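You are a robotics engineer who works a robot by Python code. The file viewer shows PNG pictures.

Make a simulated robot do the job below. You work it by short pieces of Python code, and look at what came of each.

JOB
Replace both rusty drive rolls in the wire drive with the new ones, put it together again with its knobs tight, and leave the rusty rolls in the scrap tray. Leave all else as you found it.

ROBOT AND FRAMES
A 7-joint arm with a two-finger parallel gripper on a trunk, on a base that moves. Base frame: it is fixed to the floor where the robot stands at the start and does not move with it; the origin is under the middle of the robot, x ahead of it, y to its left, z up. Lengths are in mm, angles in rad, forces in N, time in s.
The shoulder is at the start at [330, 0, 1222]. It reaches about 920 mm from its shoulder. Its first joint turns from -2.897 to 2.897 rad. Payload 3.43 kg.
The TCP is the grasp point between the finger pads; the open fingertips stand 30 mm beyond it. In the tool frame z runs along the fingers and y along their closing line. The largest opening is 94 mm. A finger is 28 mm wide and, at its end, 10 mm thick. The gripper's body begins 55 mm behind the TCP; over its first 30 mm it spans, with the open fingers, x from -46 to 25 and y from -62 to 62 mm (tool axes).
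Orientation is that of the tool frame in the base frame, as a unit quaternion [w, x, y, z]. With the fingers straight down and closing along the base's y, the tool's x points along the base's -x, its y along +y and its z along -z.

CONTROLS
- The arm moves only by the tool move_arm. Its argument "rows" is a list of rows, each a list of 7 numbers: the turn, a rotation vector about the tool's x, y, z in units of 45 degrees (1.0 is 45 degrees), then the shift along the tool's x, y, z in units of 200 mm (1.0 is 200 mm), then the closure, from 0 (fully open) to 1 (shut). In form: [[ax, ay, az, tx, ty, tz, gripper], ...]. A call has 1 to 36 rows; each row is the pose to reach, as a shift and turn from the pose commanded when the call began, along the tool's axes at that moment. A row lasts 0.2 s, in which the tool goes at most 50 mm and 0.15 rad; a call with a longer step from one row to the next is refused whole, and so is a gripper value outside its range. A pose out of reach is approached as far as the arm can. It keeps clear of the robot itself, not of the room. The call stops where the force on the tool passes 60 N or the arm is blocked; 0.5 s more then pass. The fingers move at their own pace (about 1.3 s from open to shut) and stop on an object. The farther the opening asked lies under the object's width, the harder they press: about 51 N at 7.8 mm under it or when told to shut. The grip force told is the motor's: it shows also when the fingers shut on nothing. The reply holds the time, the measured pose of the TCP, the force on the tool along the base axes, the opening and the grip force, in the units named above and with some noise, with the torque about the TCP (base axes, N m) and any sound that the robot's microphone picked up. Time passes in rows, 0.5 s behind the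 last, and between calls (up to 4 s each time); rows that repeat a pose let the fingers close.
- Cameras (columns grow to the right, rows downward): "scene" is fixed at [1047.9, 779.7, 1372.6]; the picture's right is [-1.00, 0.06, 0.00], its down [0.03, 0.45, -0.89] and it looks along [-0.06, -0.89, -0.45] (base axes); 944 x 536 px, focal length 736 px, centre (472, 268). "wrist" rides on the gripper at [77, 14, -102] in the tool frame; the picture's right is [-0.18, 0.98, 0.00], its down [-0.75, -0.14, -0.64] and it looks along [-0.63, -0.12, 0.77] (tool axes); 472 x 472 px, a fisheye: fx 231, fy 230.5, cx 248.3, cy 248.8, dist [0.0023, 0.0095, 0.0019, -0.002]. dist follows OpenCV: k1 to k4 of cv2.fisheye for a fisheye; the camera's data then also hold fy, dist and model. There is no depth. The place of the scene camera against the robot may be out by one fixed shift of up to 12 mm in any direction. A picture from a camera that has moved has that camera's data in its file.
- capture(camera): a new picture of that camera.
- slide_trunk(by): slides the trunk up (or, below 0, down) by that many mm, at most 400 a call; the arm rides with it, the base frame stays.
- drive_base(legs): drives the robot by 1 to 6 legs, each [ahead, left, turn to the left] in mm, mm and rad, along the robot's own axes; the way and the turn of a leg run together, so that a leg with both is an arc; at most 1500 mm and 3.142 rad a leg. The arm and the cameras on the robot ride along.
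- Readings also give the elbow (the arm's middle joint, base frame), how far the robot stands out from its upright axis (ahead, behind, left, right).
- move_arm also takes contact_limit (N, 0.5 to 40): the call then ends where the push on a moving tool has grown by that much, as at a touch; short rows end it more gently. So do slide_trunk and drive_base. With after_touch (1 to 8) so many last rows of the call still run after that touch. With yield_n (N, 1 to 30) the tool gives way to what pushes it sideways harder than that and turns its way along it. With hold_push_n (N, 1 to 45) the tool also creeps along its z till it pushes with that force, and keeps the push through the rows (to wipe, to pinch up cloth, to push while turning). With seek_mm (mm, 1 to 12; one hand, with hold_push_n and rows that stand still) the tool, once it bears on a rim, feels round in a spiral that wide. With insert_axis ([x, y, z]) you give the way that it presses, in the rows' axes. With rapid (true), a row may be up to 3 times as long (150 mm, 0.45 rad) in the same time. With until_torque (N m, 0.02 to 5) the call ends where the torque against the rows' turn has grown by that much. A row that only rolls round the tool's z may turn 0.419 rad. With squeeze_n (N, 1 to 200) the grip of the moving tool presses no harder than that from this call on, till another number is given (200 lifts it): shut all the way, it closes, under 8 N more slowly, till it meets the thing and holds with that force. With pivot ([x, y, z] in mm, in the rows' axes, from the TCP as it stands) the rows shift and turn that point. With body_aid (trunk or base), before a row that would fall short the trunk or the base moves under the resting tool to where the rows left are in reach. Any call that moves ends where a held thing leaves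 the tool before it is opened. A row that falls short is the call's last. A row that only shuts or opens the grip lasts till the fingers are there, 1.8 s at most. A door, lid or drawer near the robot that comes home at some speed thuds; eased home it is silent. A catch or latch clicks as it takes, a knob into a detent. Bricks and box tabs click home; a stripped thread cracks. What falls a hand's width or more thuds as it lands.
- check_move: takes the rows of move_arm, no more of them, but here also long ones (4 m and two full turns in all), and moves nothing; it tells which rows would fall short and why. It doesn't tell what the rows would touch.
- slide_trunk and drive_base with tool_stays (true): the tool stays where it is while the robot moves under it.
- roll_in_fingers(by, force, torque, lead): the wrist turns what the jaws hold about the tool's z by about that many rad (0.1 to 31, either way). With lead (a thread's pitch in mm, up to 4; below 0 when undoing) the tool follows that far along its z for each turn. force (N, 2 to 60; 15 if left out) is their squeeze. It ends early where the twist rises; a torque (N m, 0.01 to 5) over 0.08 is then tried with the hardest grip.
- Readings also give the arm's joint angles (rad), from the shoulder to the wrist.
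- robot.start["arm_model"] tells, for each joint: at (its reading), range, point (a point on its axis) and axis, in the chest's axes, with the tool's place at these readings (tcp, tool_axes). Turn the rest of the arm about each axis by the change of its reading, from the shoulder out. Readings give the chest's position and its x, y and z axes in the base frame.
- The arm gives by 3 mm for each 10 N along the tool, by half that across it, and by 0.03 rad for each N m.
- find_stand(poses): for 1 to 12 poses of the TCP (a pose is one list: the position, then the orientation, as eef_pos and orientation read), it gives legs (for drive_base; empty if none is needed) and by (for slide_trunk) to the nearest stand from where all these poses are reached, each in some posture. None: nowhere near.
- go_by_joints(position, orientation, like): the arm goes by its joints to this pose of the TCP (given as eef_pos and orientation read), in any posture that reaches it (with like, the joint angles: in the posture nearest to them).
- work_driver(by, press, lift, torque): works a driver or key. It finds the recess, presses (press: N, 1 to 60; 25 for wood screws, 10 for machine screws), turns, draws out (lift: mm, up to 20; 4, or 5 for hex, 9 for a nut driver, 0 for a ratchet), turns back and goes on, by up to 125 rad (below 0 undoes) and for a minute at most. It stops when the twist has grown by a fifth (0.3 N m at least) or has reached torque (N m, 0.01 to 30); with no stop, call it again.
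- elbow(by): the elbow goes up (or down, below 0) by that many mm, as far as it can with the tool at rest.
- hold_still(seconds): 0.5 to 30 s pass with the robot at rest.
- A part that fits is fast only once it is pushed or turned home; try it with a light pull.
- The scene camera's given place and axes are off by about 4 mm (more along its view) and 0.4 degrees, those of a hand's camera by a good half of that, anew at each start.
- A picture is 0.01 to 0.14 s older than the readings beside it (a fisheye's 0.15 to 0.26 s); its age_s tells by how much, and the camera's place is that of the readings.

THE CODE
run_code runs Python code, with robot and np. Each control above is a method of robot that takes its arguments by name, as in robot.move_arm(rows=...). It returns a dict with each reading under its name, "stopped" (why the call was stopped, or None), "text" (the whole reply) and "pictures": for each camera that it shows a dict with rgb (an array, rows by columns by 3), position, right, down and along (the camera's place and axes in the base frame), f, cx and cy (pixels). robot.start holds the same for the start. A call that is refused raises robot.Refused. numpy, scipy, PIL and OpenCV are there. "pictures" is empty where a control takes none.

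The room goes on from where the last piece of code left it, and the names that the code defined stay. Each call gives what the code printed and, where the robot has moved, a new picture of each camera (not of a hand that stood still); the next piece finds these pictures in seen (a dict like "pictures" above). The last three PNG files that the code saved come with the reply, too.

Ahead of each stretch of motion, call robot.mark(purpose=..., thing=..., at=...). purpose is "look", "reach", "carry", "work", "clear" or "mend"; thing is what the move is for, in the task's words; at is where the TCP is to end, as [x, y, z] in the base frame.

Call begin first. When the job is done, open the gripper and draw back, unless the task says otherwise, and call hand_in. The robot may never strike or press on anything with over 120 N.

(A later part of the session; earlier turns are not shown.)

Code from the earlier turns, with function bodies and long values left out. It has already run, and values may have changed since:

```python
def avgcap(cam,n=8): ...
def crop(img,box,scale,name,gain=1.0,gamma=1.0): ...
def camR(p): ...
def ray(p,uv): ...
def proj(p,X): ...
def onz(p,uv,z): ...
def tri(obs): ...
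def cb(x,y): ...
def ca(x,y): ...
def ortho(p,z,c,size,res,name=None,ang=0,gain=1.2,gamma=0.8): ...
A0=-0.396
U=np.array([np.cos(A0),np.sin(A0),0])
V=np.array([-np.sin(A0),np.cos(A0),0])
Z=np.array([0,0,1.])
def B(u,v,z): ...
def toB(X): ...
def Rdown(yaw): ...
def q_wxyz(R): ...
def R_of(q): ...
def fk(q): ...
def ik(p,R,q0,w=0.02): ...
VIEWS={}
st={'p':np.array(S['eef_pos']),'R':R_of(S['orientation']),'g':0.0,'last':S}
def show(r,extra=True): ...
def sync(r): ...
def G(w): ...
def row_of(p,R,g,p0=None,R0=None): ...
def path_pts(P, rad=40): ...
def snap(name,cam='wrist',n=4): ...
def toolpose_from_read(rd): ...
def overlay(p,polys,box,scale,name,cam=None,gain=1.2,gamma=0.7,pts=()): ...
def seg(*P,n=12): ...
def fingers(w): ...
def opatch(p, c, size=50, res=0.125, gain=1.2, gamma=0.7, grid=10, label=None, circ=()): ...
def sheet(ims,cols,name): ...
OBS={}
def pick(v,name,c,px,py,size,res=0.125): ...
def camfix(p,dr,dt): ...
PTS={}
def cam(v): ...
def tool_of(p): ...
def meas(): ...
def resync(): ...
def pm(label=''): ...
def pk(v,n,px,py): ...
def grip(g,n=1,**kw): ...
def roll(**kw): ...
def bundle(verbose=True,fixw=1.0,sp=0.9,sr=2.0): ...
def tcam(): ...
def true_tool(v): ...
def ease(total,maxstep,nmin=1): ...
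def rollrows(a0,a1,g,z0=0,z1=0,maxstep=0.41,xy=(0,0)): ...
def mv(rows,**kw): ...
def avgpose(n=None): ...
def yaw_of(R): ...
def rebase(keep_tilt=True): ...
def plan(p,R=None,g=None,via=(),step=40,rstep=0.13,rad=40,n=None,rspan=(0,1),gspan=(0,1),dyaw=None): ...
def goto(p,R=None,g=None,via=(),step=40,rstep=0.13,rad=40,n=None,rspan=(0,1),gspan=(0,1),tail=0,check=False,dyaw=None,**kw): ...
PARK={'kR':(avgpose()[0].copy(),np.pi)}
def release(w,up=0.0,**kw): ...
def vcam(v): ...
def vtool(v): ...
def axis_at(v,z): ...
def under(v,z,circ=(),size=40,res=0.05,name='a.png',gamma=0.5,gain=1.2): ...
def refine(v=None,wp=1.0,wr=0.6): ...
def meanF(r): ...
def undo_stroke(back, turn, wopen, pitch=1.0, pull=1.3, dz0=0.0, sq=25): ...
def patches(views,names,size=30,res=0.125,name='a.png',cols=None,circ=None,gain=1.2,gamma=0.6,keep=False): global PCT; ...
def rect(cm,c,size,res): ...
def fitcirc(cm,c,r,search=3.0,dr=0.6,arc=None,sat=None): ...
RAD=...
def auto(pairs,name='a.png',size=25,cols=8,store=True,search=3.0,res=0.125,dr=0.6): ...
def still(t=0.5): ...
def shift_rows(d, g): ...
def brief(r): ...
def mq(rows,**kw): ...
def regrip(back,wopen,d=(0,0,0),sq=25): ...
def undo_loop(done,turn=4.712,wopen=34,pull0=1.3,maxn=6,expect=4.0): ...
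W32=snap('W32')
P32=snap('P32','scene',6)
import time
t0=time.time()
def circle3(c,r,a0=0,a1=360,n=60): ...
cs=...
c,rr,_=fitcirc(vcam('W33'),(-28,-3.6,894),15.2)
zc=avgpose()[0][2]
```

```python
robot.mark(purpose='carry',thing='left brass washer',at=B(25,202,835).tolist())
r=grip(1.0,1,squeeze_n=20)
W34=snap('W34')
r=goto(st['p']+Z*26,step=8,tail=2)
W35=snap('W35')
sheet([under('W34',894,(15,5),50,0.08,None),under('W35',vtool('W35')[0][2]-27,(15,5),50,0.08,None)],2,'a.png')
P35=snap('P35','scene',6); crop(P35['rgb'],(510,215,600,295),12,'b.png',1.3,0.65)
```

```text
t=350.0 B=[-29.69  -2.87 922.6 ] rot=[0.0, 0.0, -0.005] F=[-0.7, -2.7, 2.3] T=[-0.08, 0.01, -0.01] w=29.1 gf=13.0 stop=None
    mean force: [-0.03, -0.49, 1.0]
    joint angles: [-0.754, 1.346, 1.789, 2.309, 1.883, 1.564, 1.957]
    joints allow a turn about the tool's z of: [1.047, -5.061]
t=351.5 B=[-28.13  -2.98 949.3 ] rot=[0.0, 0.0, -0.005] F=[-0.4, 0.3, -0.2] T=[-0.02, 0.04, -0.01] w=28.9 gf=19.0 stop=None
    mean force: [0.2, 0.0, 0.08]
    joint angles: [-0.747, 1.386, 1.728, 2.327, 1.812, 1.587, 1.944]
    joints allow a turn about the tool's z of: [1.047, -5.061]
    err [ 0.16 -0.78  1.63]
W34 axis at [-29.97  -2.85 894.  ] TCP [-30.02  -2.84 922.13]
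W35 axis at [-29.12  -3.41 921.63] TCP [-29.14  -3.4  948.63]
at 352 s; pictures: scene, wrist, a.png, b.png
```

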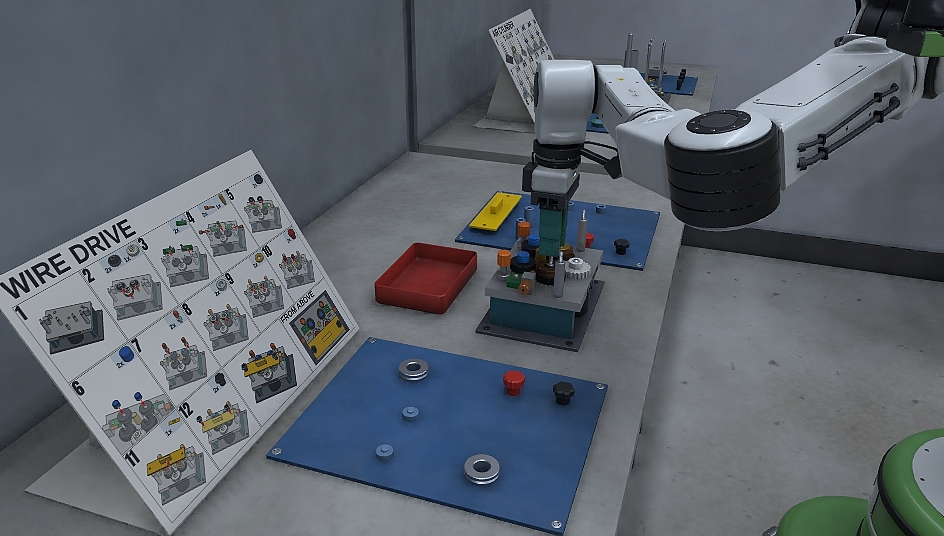

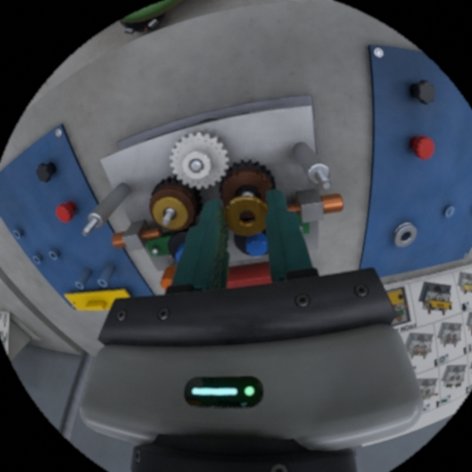

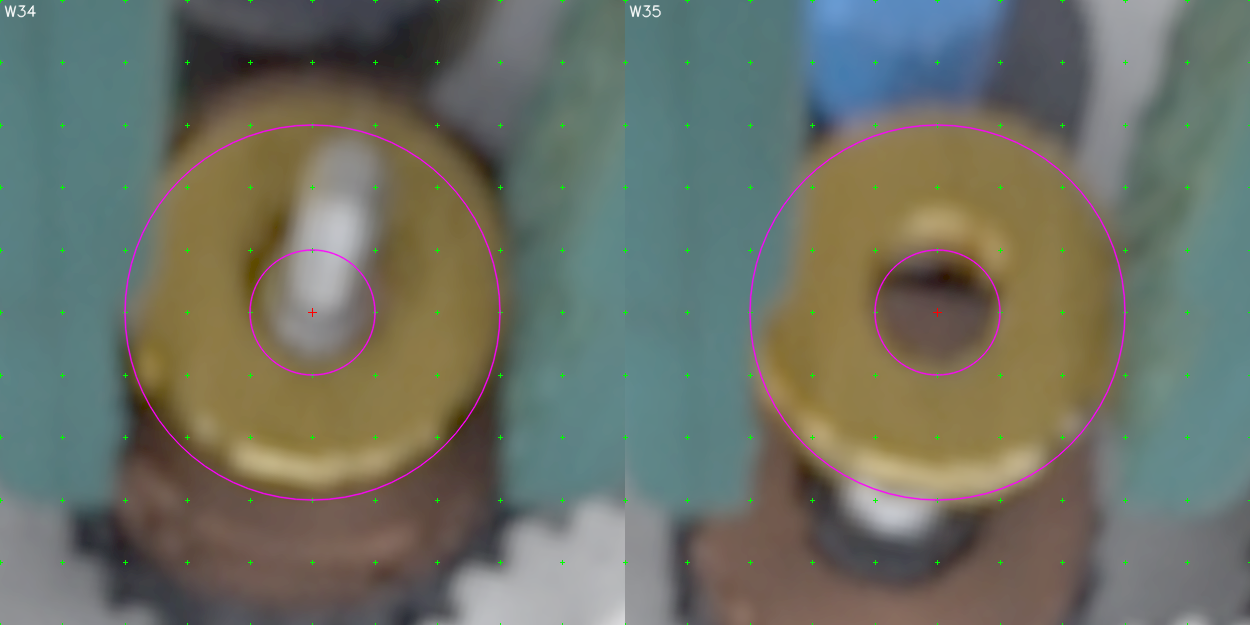

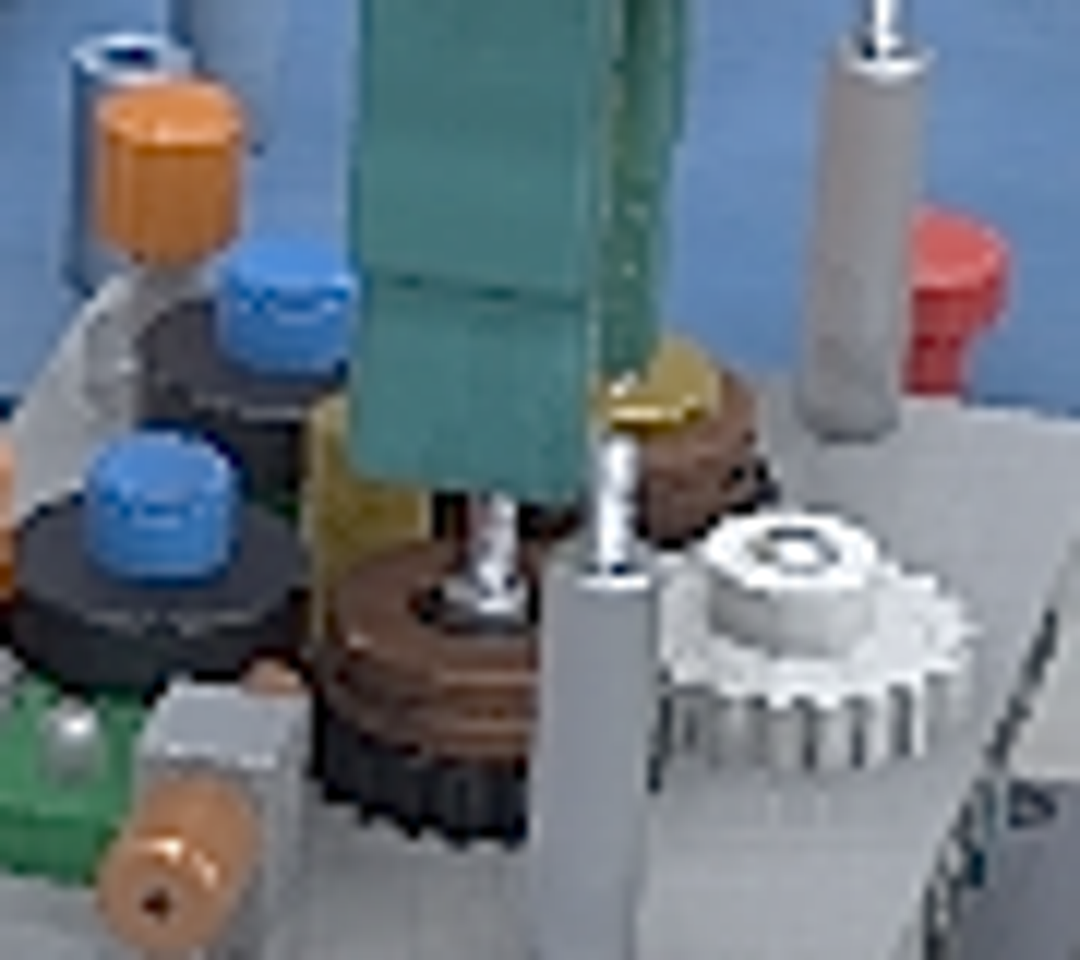

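```python
refine('W35',wr=0.4); p0=toB(st['p'])
r=goto(B(28,202,841),Rdown(0),via=[B(p0[0],p0[1],992),B(28,202,992)],rad=55)
r=goto(B(28,202,830),step=3,contact_limit=3)
PARK['wL']=(avgpose()[0].copy(),0)
robot.mark(purpose='clear',thing='left brass washer',at=st['p'].tolist())
r=release(37,up=0.5)
W36=snap('W36'); under('W36',808,(15,5),50,0.08);
```

```text
t=354.4 B=[ 26.82 202.62 842.4 ] rot=[0.0, 0.0, -0.005] F=[0.6, -0.6, 0.5] T=[0.02, 0.02, 0.01] w=28.5 gf=17.0 stop=None
    joint angles: [-0.913, 1.281, 1.819, 1.782, 1.909, 1.4, 2.602]
    joints allow a turn about the tool's z of: [0.349, -6.109]
    err [-1.24  0.05  0.65]
t=355.7 B=[ 27.82 203.59 837.1 ] rot=[0.0, 0.0, -0.005] F=[1.3, 0.5, 0.5] T=[-0.03, -0.01, 0.02] w=28.5 gf=17.5 stop=stopped in row 4: the force on the tool changed by as much as was asked; the commanded pose now lies on the row's line, as far along as the tool got
    joint angles: [-0.909, 1.276, 1.824, 1.772, 1.915, 1.393, 2.608]
    joints allow a turn about the tool's z of: [0.349, -6.109]
    stopped in row 4: the force on the tool changed by as much as was asked; the commanded pose now lies on the row's line, as far along as the tool got
    err [-0.69  1.33  6.84]
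t=356.6 B=[ 29.18 203.72 838.2 ] rot=[0.0, 0.002, -0.005] F=[0.0, 0.1, -0.6] T=[0.02, 0.02, -0.01] w=36.7 gf=0.1 stop=None
    joint angles: [-0.908, 1.278, 1.822, 1.766, 1.911, 1.393, 2.609]
    joints allow a turn about the tool's z of: [0.349, -6.109]
W36 axis at [ 29.29 203.39 808.  ] TCP [ 29.28 203.42 838.22]
at 357 s; pictures: scene, wrist, a.png
```

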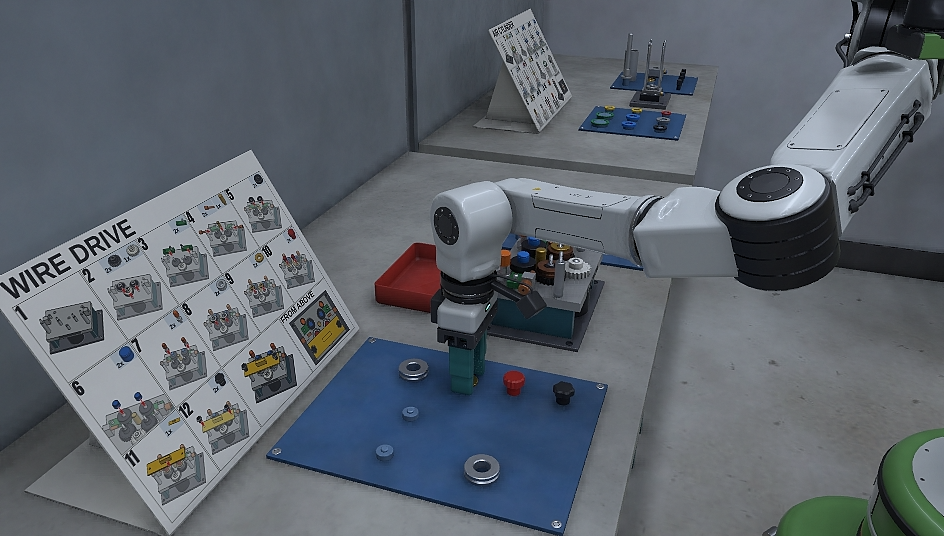

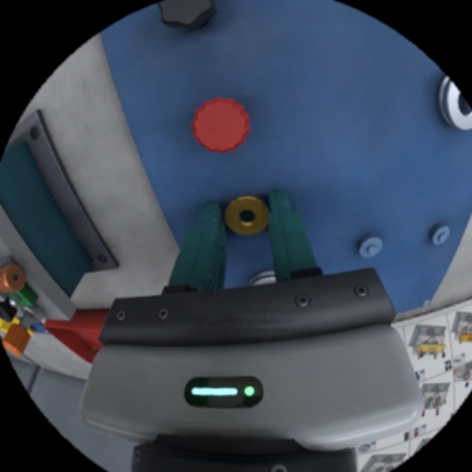

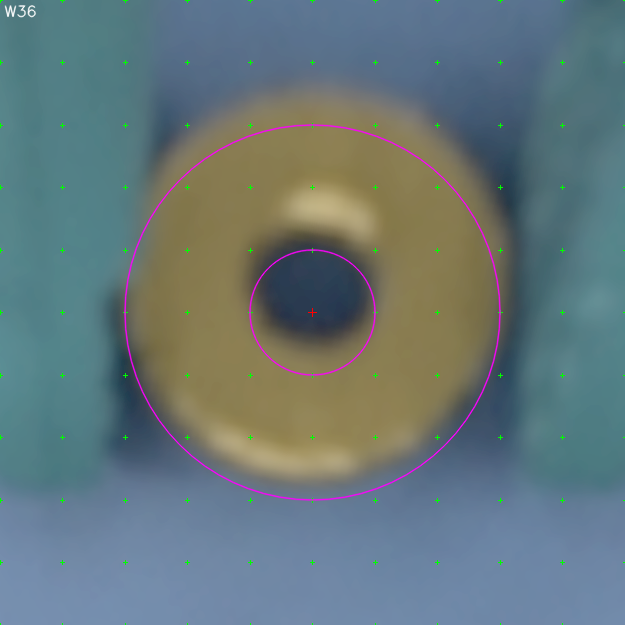

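```python
refine('W36',wr=0.4); p0=toB(st['p'])
robot.mark(purpose='reach',thing='right brass washer',at=B(-30.5,-67.8,921).tolist())
r=goto(B(-30.5,-67.8,929),Rdown(0),G(34.5),via=[B(p0[0],p0[1],995),B(-30.5,-67.8,995)],rad=50,gspan=(0.3,0.7),tail=3)
W37=snap('W37'); under('W37',894,(15,),50,0.07);
c,rr,_=fitcirc(vcam('W37'),(-28,-67.8,894),15.2); print(c,rr,c-axis_at('W37',894))
ortho(vcam('W37'),890,B(-20,-36,0),130,0.125,'b.png',A0);
```

```text
t=360.3 B=[-30.36 -69.71 925.6 ] rot=[-0.001, -0.004, 0.002] F=[0.4, -0.6, 0.7] T=[0.0, -0.01, 0.0] w=34.6 gf=0.0 stop=None
    mean force: [0.31, -0.34, 0.24]
    joint angles: [-0.597, 1.323, 1.766, 2.327, 1.89, 1.602, 1.787]
    joints allow a turn about the tool's z of: [1.222, -4.887]
    err [-0.26 -1.31 -3.31]
W37 axis at [-30.6  -69.08 894.  ] TCP [-30.76 -69.11 925.69]
[-28.08 -67.1  894.  ] 15.508051858675145 [2.51 1.98 0.  ]
at 360 s; pictures: scene, wrist, a.png, b.png
```

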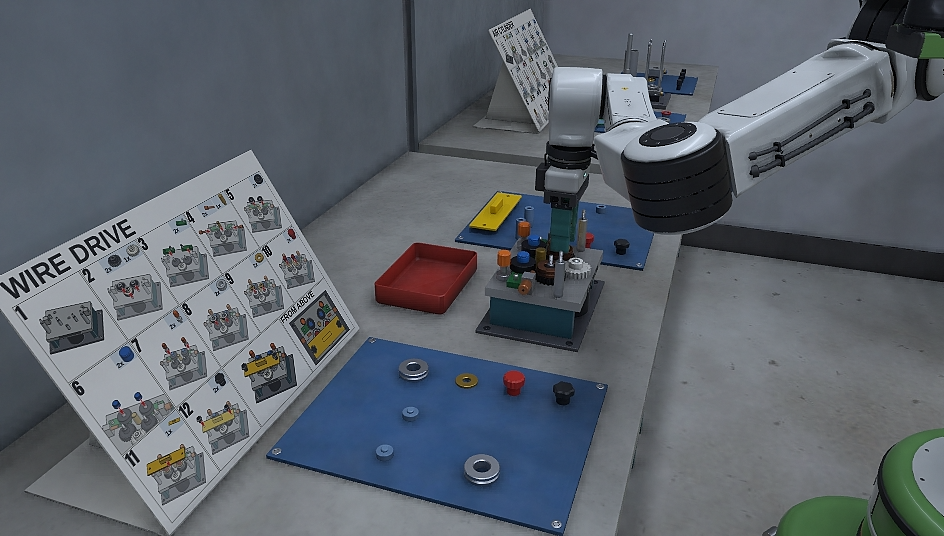

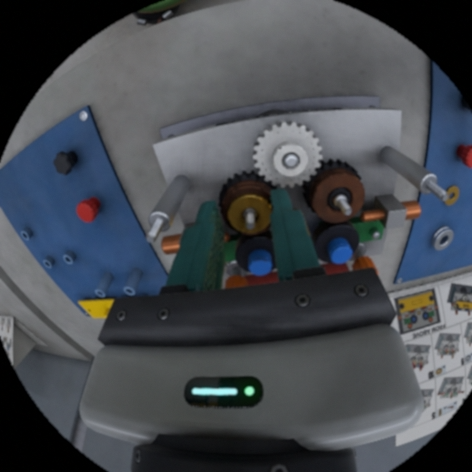

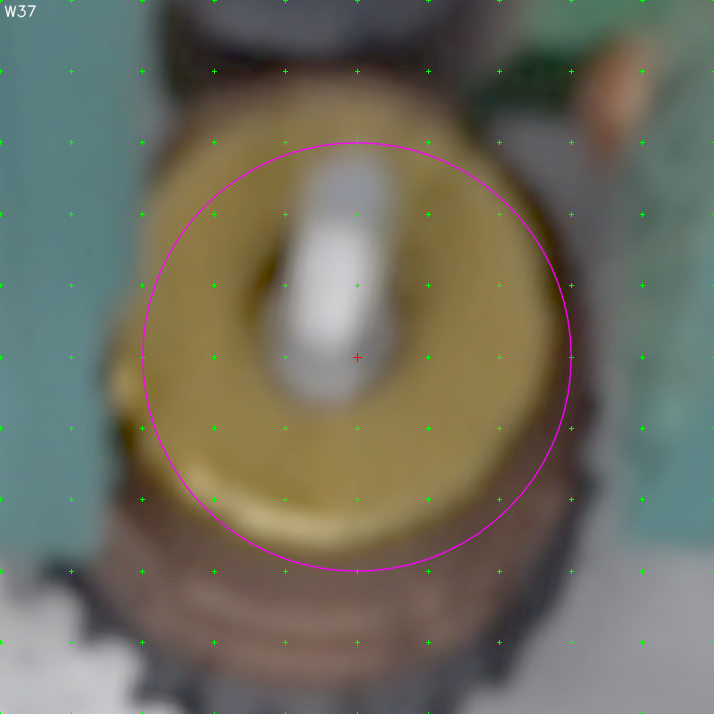

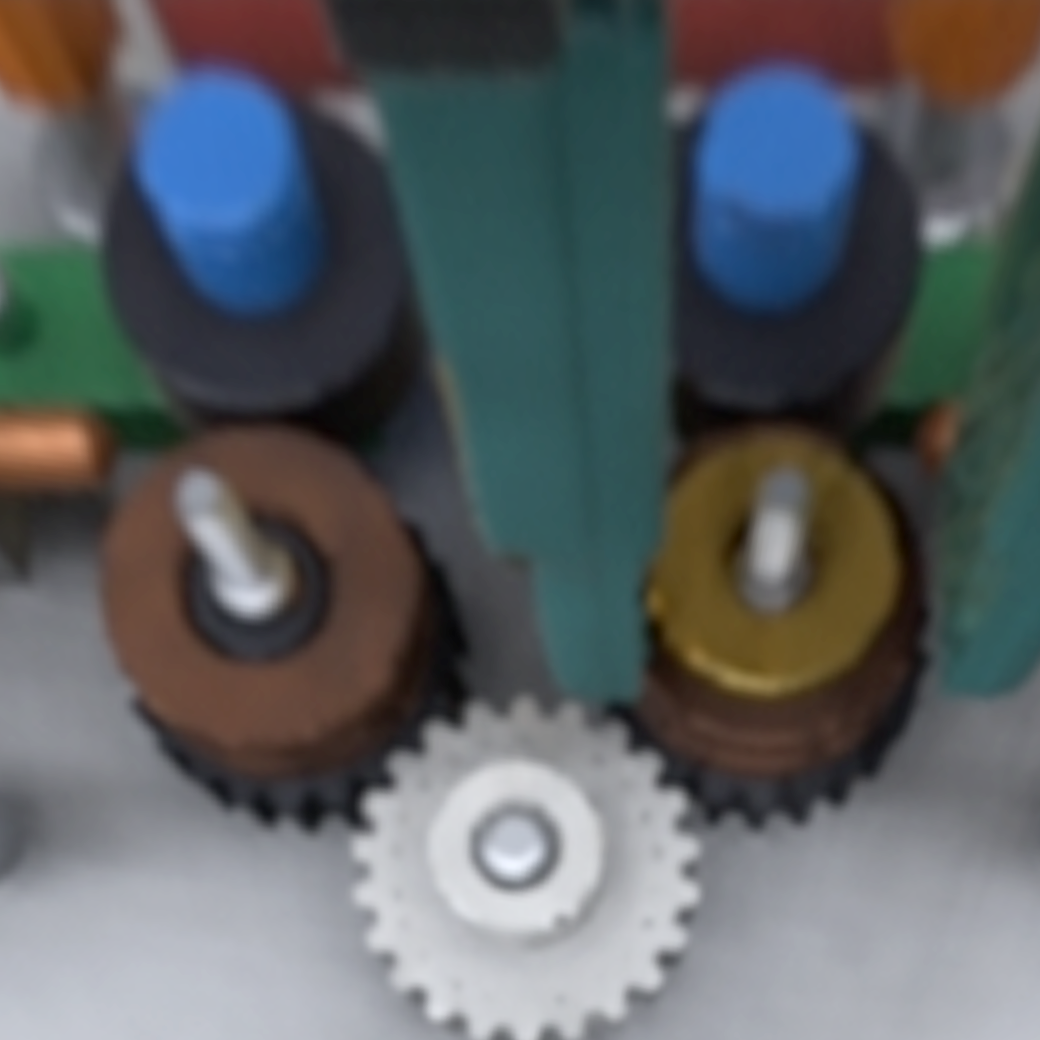

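```python
refine('W37',wr=0.4)
p0=st['p'].copy()
r=goto(p0+1.6*V-Z*8.5,via=[p0+1.6*V-Z*0.8],rad=1,step=2.5,contact_limit=3)
zc=avgpose()[0][2]; print('contact z',zc)
assert r['stopped'] and zc<922.6
robot.mark(purpose='carry',thing='right brass washer',at=B(25,-263,837).tolist())
r=grip(1.0,1,squeeze_n=20)
W38=snap('W38')
assert 27.5<r['gripper_width']<31
p0=toB(avgpose()[0]); st['p']=B(*p0)
r=goto(B(25,-263,844),Rdown(0),via=[B(p0[0],p0[1],992),B(25,-263,992)],rad=40,step=36)
W39=snap('W39')
r=goto(B(25,-263,830),step=3,contact_limit=3)
PARK['wR']=(avgpose()[0].copy(),0)
```

```text
t=361.8 B=[-31.51 -67.48 921.2 ] rot=[-0.003, -0.004, -0.001] F=[-0.2, -0.6, 2.0] T=[-0.01, -0.01, 0.01] w=34.6 gf=0.1 stop=stopped in row 5: the force on the tool changed by as much as was asked; the commanded pose now lies on the row's line, as far along as the tool got
    joint angles: [-0.606, 1.319, 1.777, 2.325, 1.899, 1.595, 1.794]
    joints allow a turn about the tool's z of: [1.222, -4.887]
    stopped in row 5: the force on the tool changed by as much as was asked; the commanded pose now lies on the row's line, as far along as the tool got
    err [-0.76  0.11  4.27]
contact z 921.4616236480138
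t=363.0 B=[-32.06 -67.71 922.5 ] rot=[-0.003, -0.004, 0.002] F=[0.0, 0.3, 0.9] T=[0.03, -0.01, -0.04] w=29.1 gf=19.8 stop=None
    mean force: [-0.09, -0.17, 1.41]
    joint angles: [-0.606, 1.319, 1.778, 2.327, 1.899, 1.595, 1.792]
    joints allow a turn about the tool's z of: [1.222, -4.887]
t=366.2 B=[  24.27 -263.64  842.5 ] rot=[0.0, 0.0, 0.002] F=[0.0, -0.1, 0.9] T=[-0.04, 0.02, -0.03] w=29.3 gf=19.5 stop=None
    joint angles: [-0.017, 1.227, 1.798, 1.861, 1.969, 1.464, 1.63]
    joints allow a turn about the tool's z of: [1.396, -5.061]
    err [-1.03 -0.1  -1.36]
t=367.8 B=[  23.83 -262.85  835.7 ] rot=[0.0, 0.0, -0.001] F=[0.4, -0.1, 0.9] T=[-0.02, 0.03, 0.0] w=29.3 gf=19.5 stop=stopped in row 6: the force on the tool changed by as much as was asked; the commanded pose now lies on the row's line, as far along as the tool got
    joint angles: [-0.016, 1.22, 1.808, 1.848, 1.977, 1.452, 1.635]
    joints allow a turn about the tool's z of: [1.396, -5.061]
    stopped in row 6: the force on the tool changed by as much as was asked; the commanded pose now lies on the row's line, as far along as the tool got
    err [-1.25 -0.41  5.64]
at 368 s; pictures: scene, wrist
```

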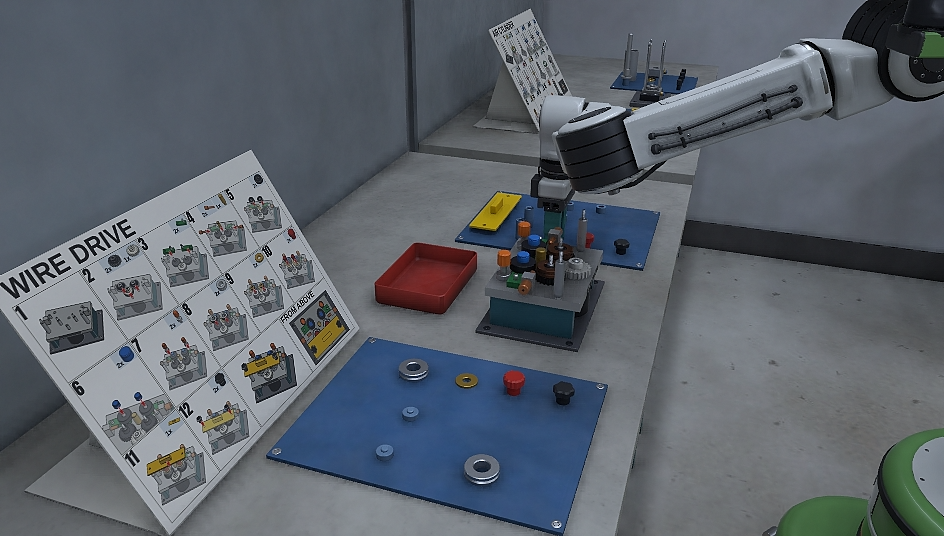

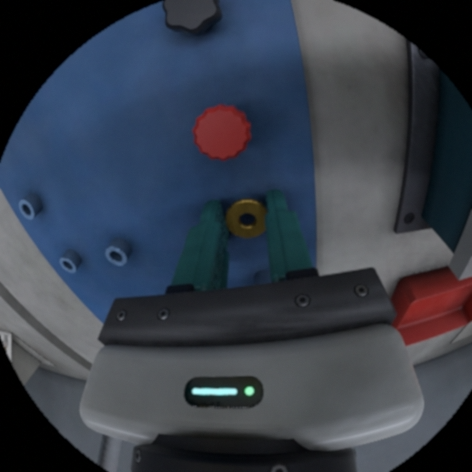

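```python
robot.mark(purpose='clear',thing='right brass washer',at=st['p'].tolist())
r=release(37,up=0.5)
W40=snap('W40'); refine('W40',wr=0.3); p0=toB(st['p'])
robot.mark(purpose='reach',thing='right rusty drive roll',at=B(-31.2,-67.8,912.5).tolist())
r=goto(B(-31.2,-67.8,936),Rdown(0),G(45.5),via=[B(p0[0],p0[1],995),B(-31.2,-67.8,995)],rad=45,gspan=(0.3,0.7),tail=3)
W41=snap('W41'); under('W41',891,(20,),60,0.07);
c,rr,_=fitcirc(vcam('W41'),(-28,-67.8,891),8.7); print(c,rr,c-axis_at('W41',891))
c,rr,_=fitcirc(vcam('W41'),(-28,-67.8,891),20,arc=(-90,90)); print(c,rr,c-axis_at('W41',891))
```

```text
t=369.1 B=[  23.98 -262.68  835.7 ] rot=[0.0, 0.002, -0.001] F=[0.2, 0.2, 1.2] T=[0.05, 0.0, -0.02] w=38.9 gf=0.0 stop=None
    joint angles: [-0.016, 1.22, 1.808, 1.847, 1.976, 1.452, 1.637]
    joints allow a turn about the tool's z of: [1.396, -5.061]
t=372.2 B=[-30.26 -68.91 937.3 ] rot=[0.0, 0.0, -0.001] F=[-0.2, -0.8, -0.7] T=[0.02, 0.01, -0.01] w=45.2 gf=0.0 stop=None
    mean force: [0.22, 0.02, 0.11]
    joint angles: [-0.593, 1.349, 1.744, 2.332, 1.852, 1.6, 1.784]
    joints allow a turn about the tool's z of: [1.222, -4.887]
    err [ 0.98 -1.4   1.4 ]
W41 axis at [-30.15 -69.18 891.  ] TCP [-30.22 -69.2  937.4 ]
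[-26.28 -66.06 891.  ] 7.487566424884887 [3.87 3.12 0.  ]
[-28.79 -67.14 891.  ] 20.297084543743928 [1.36 2.05 0.  ]
at 372 s; pictures: scene, wrist, a.png
```

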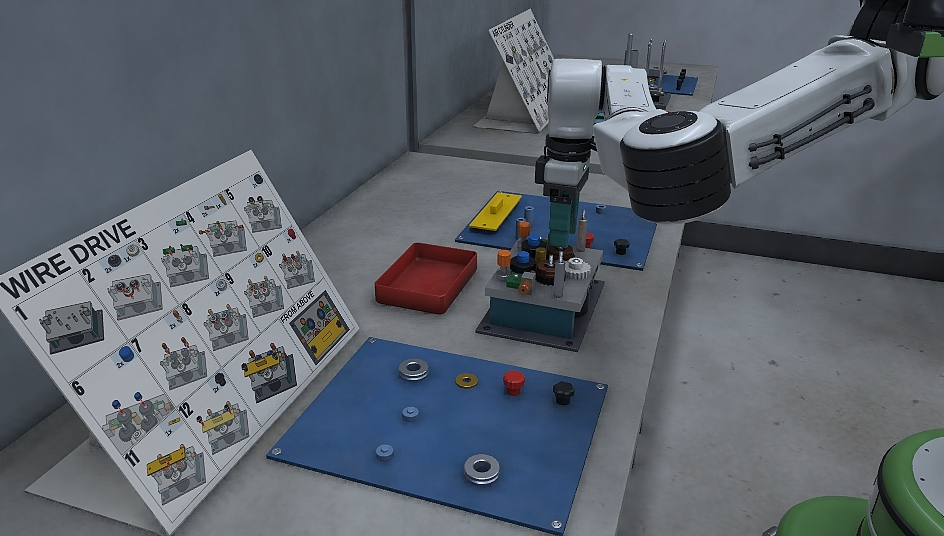

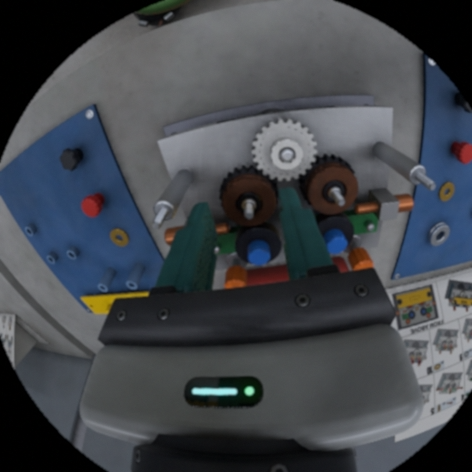

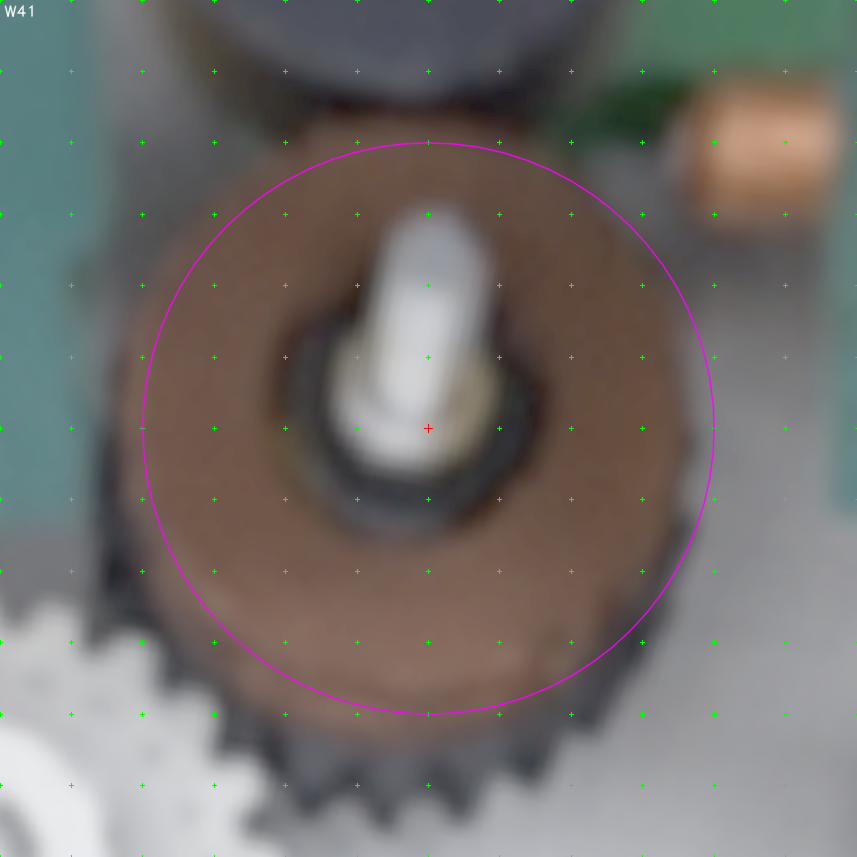

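```python
refine('W41',wr=0.3); p0=toB(st['p'])
tgt=B(p0[0]-1.0,p0[1]+1.6,913)
r=goto(tgt,Rdown(0),via=[tgt+Z*18],rad=5,step=6,contact_limit=5,tail=1)
W42=snap('W42'); under('W42',891,(20,),60,0.07);
if not r['stopped']:
    r=grip(1.0,1,squeeze_n=30); W43=snap('W43')
```

```text
t=373.8 B=[-30.6  -66.01 913.1 ] rot=[0.0, 0.0, -0.001] F=[0.0, 0.2, -0.5] T=[-0.01, -0.04, 0.0] w=45.2 gf=0.0 stop=None
    joint angles: [-0.602, 1.321, 1.805, 2.311, 1.911, 1.571, 1.799]
    joints allow a turn about the tool's z of: [1.222, -4.887]
    err [0.52 1.34 0.31]
W42 axis at [-30.67 -66.28 891.  ] TCP [-30.7  -66.26 913.31]
t=374.7 B=[-31.08 -67.73 913.8 ] rot=[0.0, 0.002, -0.001] F=[-1.3, -0.9, 1.9] T=[-0.02, 0.01, 0.02] w=39.5 gf=29.3 stop=None
    mean force: [-0.37, -0.15, 0.56]
    joint angles: [-0.604, 1.321, 1.806, 2.311, 1.913, 1.569, 1.799]
    joints allow a turn about the tool's z of: [1.222, -4.887]
at 375 s; pictures: scene, wrist, a.png
```

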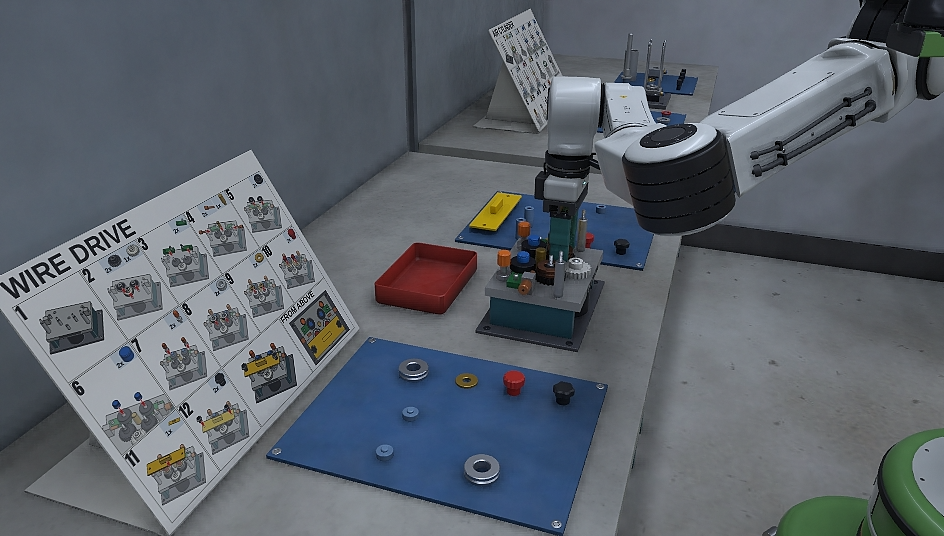

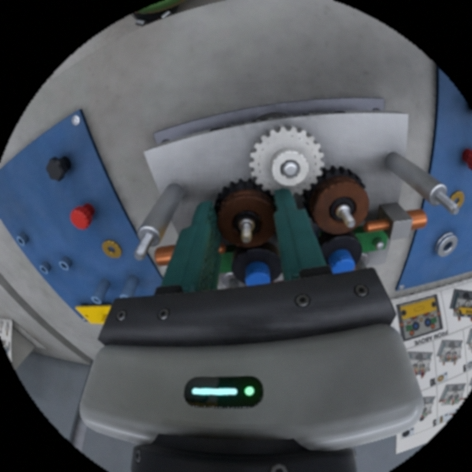

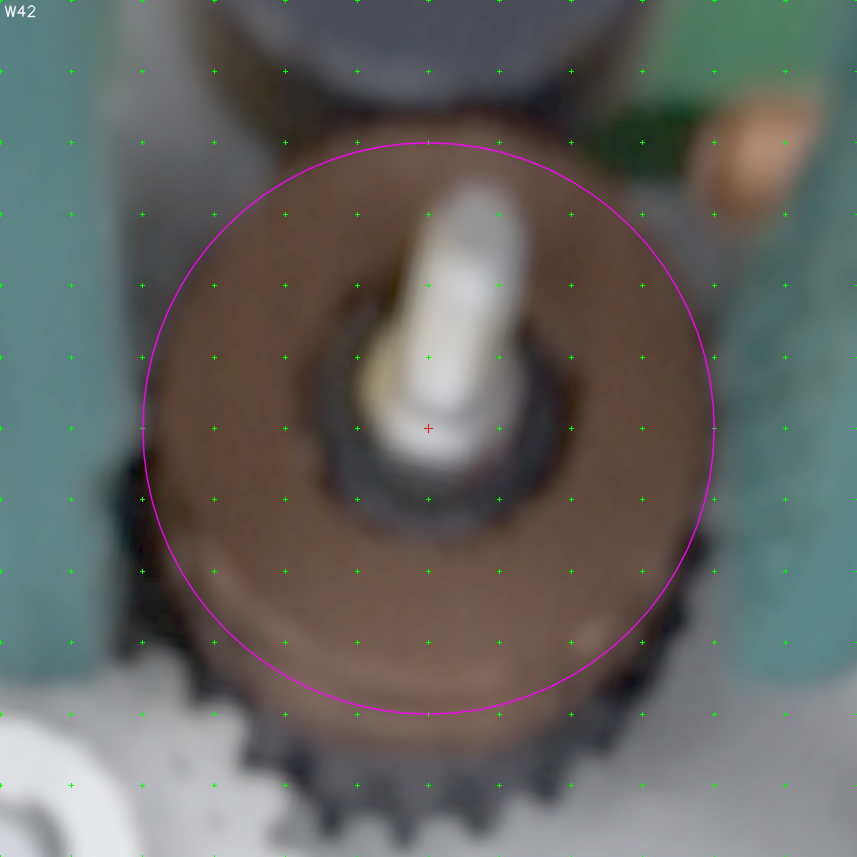

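```python
robot.mark(purpose='carry',thing='right rusty drive roll',at=B(183,-80,840).tolist())
r=goto(st['p']+Z*38,step=5,contact_limit=15,tail=2)
W44=snap('W44'); crop(W44['rgb'],(170,130,370,290),7,'a.png',1.3,0.55)
ims=[opatch(vcam(v),(183,-45,z),220,0.5,1.3,0.8,grid=20,label=v+str(z)) for z in (833,803) for v in ('W5','W11','W13','P0')]
sheet(ims,4,'b.png')
```

```text
t=377.3 B=[-30.6  -63.95 949.1 ] rot=[0.0, 0.002, -0.001] F=[0.1, 0.4, -0.8] T=[0.02, 0.01, -0.01] w=39.4 gf=28.7 stop=None
    mean force: [0.05, -0.33, -0.98]
    joint angles: [-0.602, 1.37, 1.709, 2.344, 1.812, 1.613, 1.785]
    joints allow a turn about the tool's z of: [1.222, -4.887]
    err [ 1.15  3.26 -1.97]
at 377 s; pictures: scene, wrist, a.png, b.png
```

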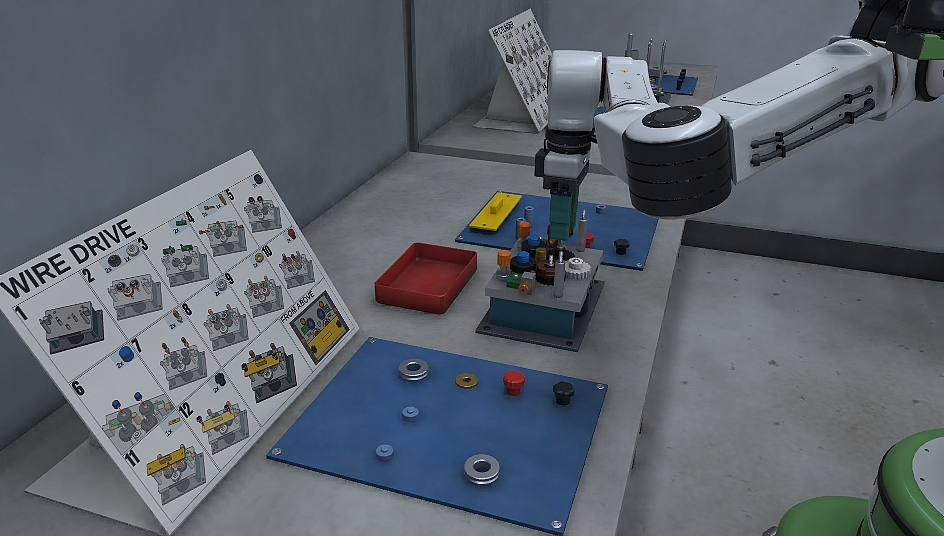

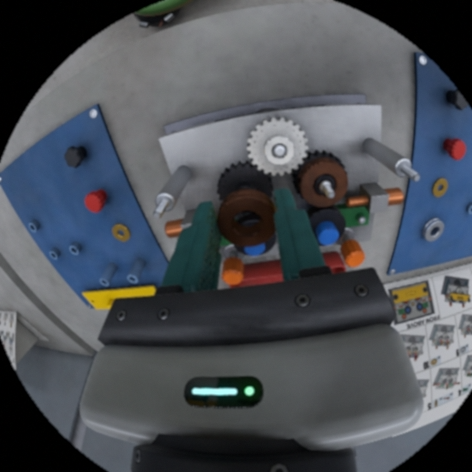

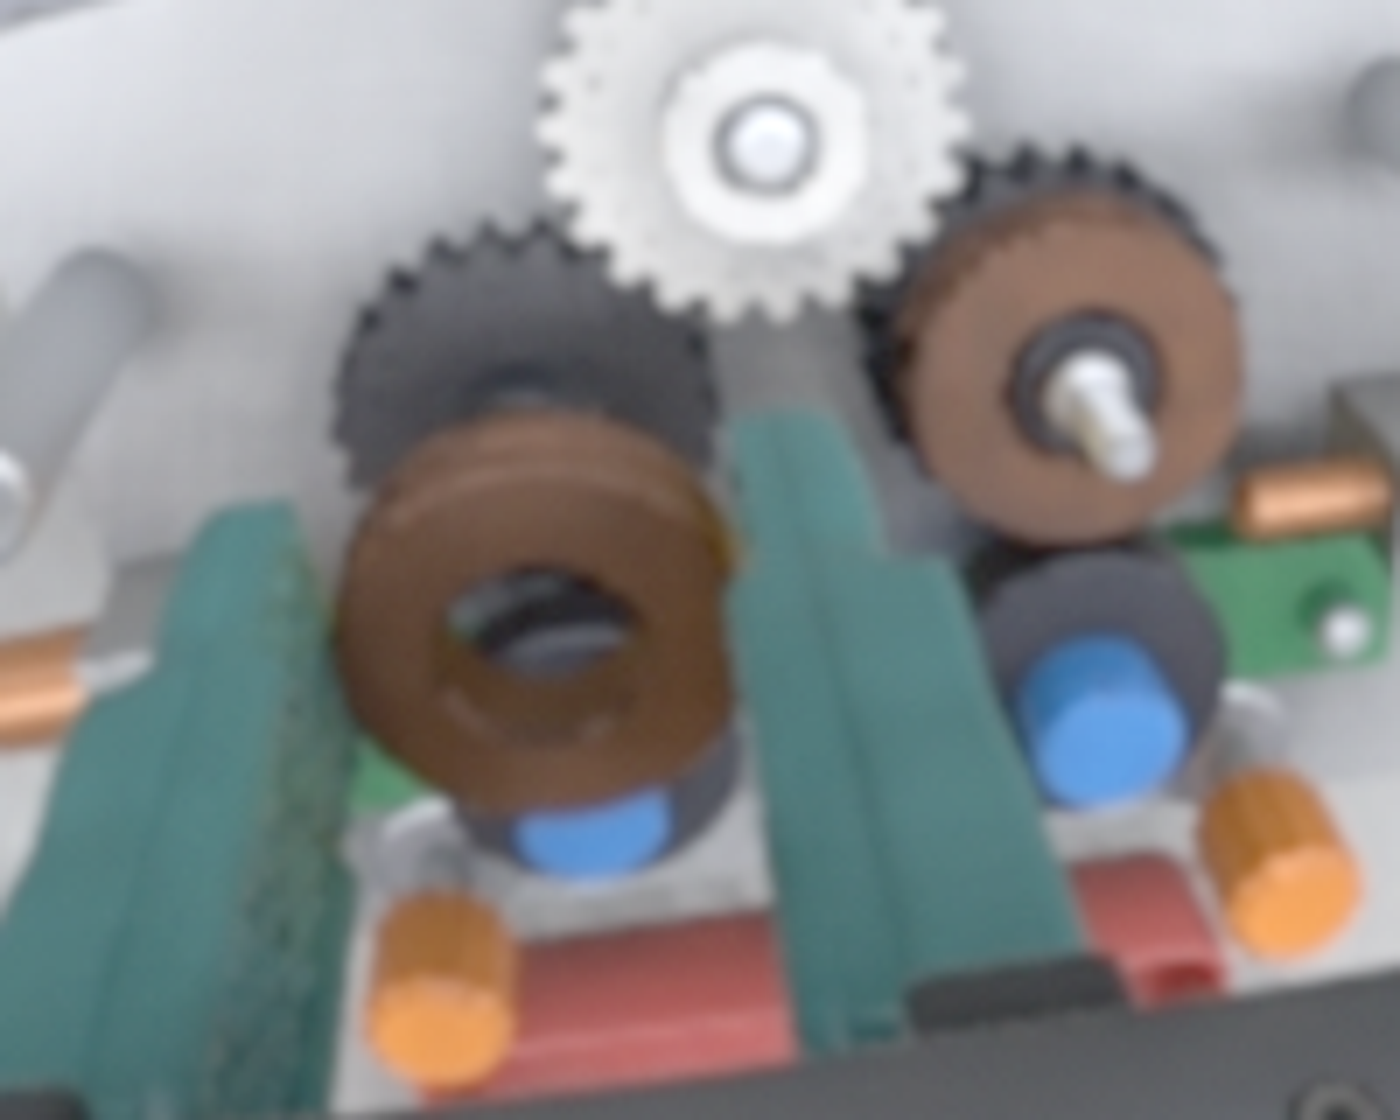

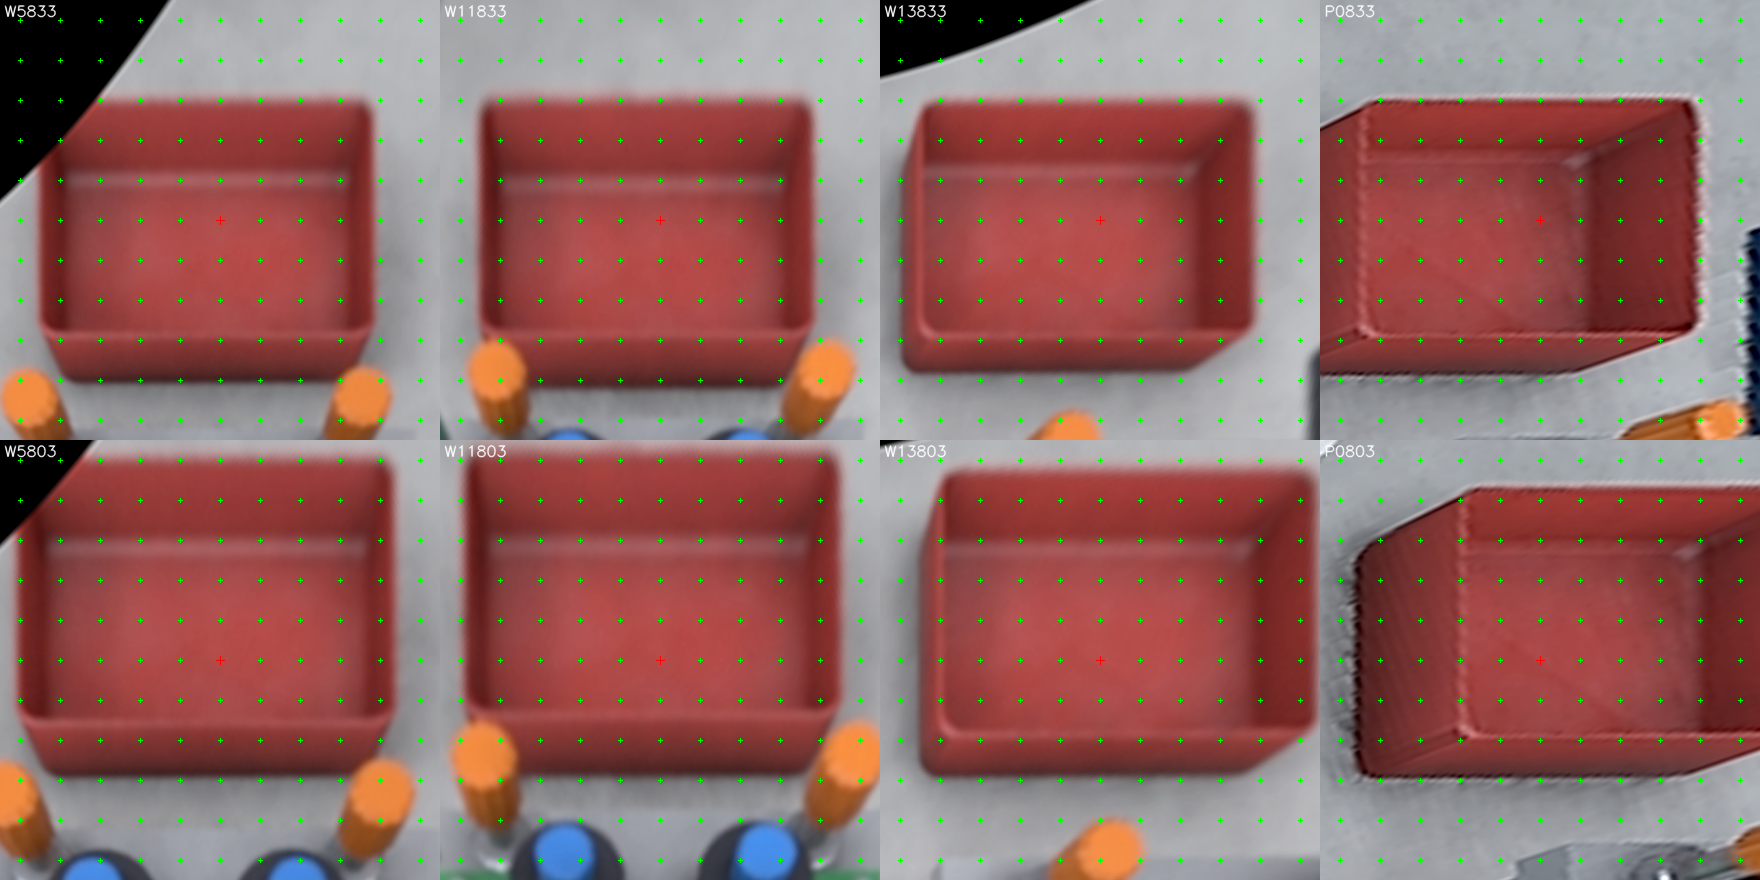

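```python
refine('W44',wp=0.7,wr=0.3); p0=toB(st['p'])
r=goto(B(183,-69,850),Rdown(0),via=[B(p0[0],p0[1],985),B(183,-69,985)],rad=60,step=36)
r=goto(B(183,-69,828),step=4,contact_limit=3.5)
W45=snap('W45')
```

```text
t=380.1 B=[183.74 -68.75 853.6 ] rot=[0.0, 0.0, -0.001] F=[0.1, 0.6, -0.9] T=[0.03, 0.03, 0.02] w=39.4 gf=29.1 stop=None
    joint angles: [-0.159, 1.279, 1.681, 1.36, 1.838, 1.405, 2.299]
    joints allow a turn about the tool's z of: [0.698, -5.76]
    err [ 0.64 -0.34  3.6 ]
t=381.8 B=[184.42 -68.57 837.4 ] rot=[0.0, 0.002, -0.001] F=[-0.1, 0.1, -1.2] T=[0.0, 0.01, -0.02] w=39.4 gf=29.5 stop=stopped in row 6: the force on the tool changed by as much as was asked; the commanded pose now lies on the row's line, as far along as the tool got
    joint angles: [-0.147, 1.262, 1.696, 1.326, 1.847, 1.381, 2.311]
    joints allow a turn about the tool's z of: [0.698, -5.76]
    stopped in row 6: the force on the tool changed by as much as was asked; the commanded pose now lies on the row's line, as far along as the tool got
    err [ 1.47 -0.26  9.51]
at 382 s; pictures: scene, wrist
```

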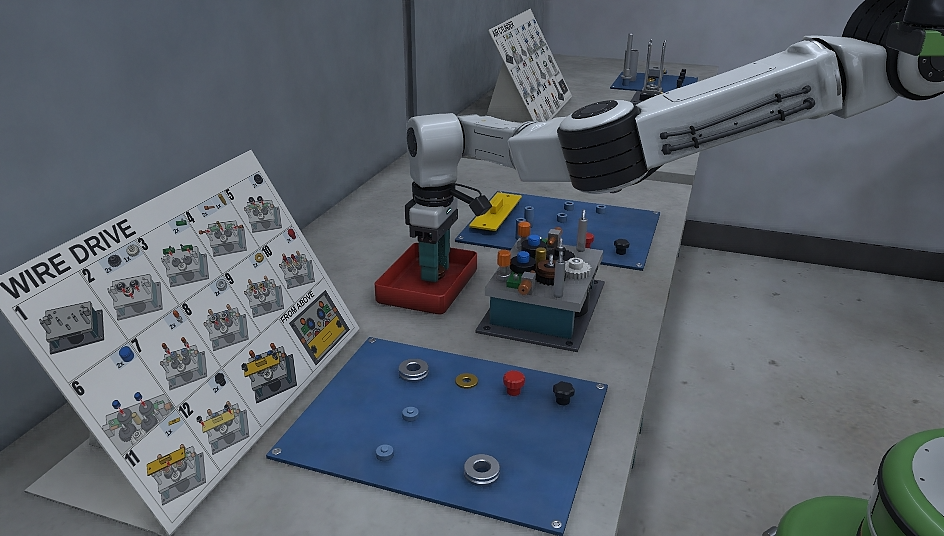

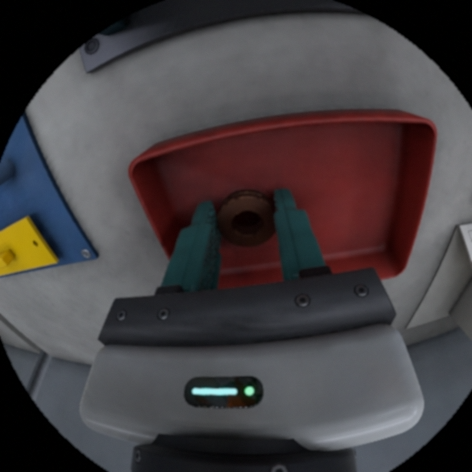

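```python
robot.mark(purpose='clear',thing='right rusty drive roll',at=st['p'].tolist())
r=release(45.5)
W46=snap('W46'); refine('W46',wp=0.7,wr=0.3); p0=toB(st['p'])
robot.mark(purpose='reach',thing='left rusty drive roll',at=B(-31.2,-3.6,913).tolist())
r=goto(B(-31.2,-3.6,936),Rdown(0),G(45.5),via=[B(p0[0],p0[1],985),B(-31.2,-3.6,985)],rad=50,tail=3)
W47=snap('W47'); under('W47',891,(20,),60,0.07);
c,rr,_=fitcirc(vcam('W47'),(-28,-3.6,891),20,arc=(-90,90)); print(c,rr,c-axis_at('W47',891))
ortho(vcam('W47'),888,B(-20,-36,0),130,0.125,'b.png',A0,1.3,0.55);
```

```text
t=382.9 B=[184.05 -68.72 837.2 ] rot=[-0.002, 0.002, -0.001] F=[0.0, 0.6, 0.2] T=[0.0, 0.01, -0.01] w=47.1 gf=0.1 stop=None
    mean force: [0.2, 0.06, -0.07]
    joint angles: [-0.148, 1.262, 1.696, 1.328, 1.847, 1.381, 2.309]
    joints allow a turn about the tool's z of: [0.698, -5.76]
t=386.0 B=[-32.52  -2.32 935.8 ] rot=[0.001, 0.006, -0.005] F=[-0.4, 0.0, 0.3] T=[0.01, 0.02, 0.01] w=45.2 gf=0.0 stop=None
    mean force: [-0.11, -0.06, 0.28]
    joint angles: [-0.757, 1.354, 1.761, 2.325, 1.854, 1.585, 1.951]
    joints allow a turn about the tool's z of: [1.047, -5.061]
    err [-1.47  0.65 -0.15]
W47 axis at [-32.83  -2.89 891.  ] TCP [-32.67  -2.95 935.85]
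[-28.42  -2.68 891.  ] 20.276258955055546 [4.41 0.21 0.  ]
at 386 s; pictures: scene, wrist, a.png, b.png
```

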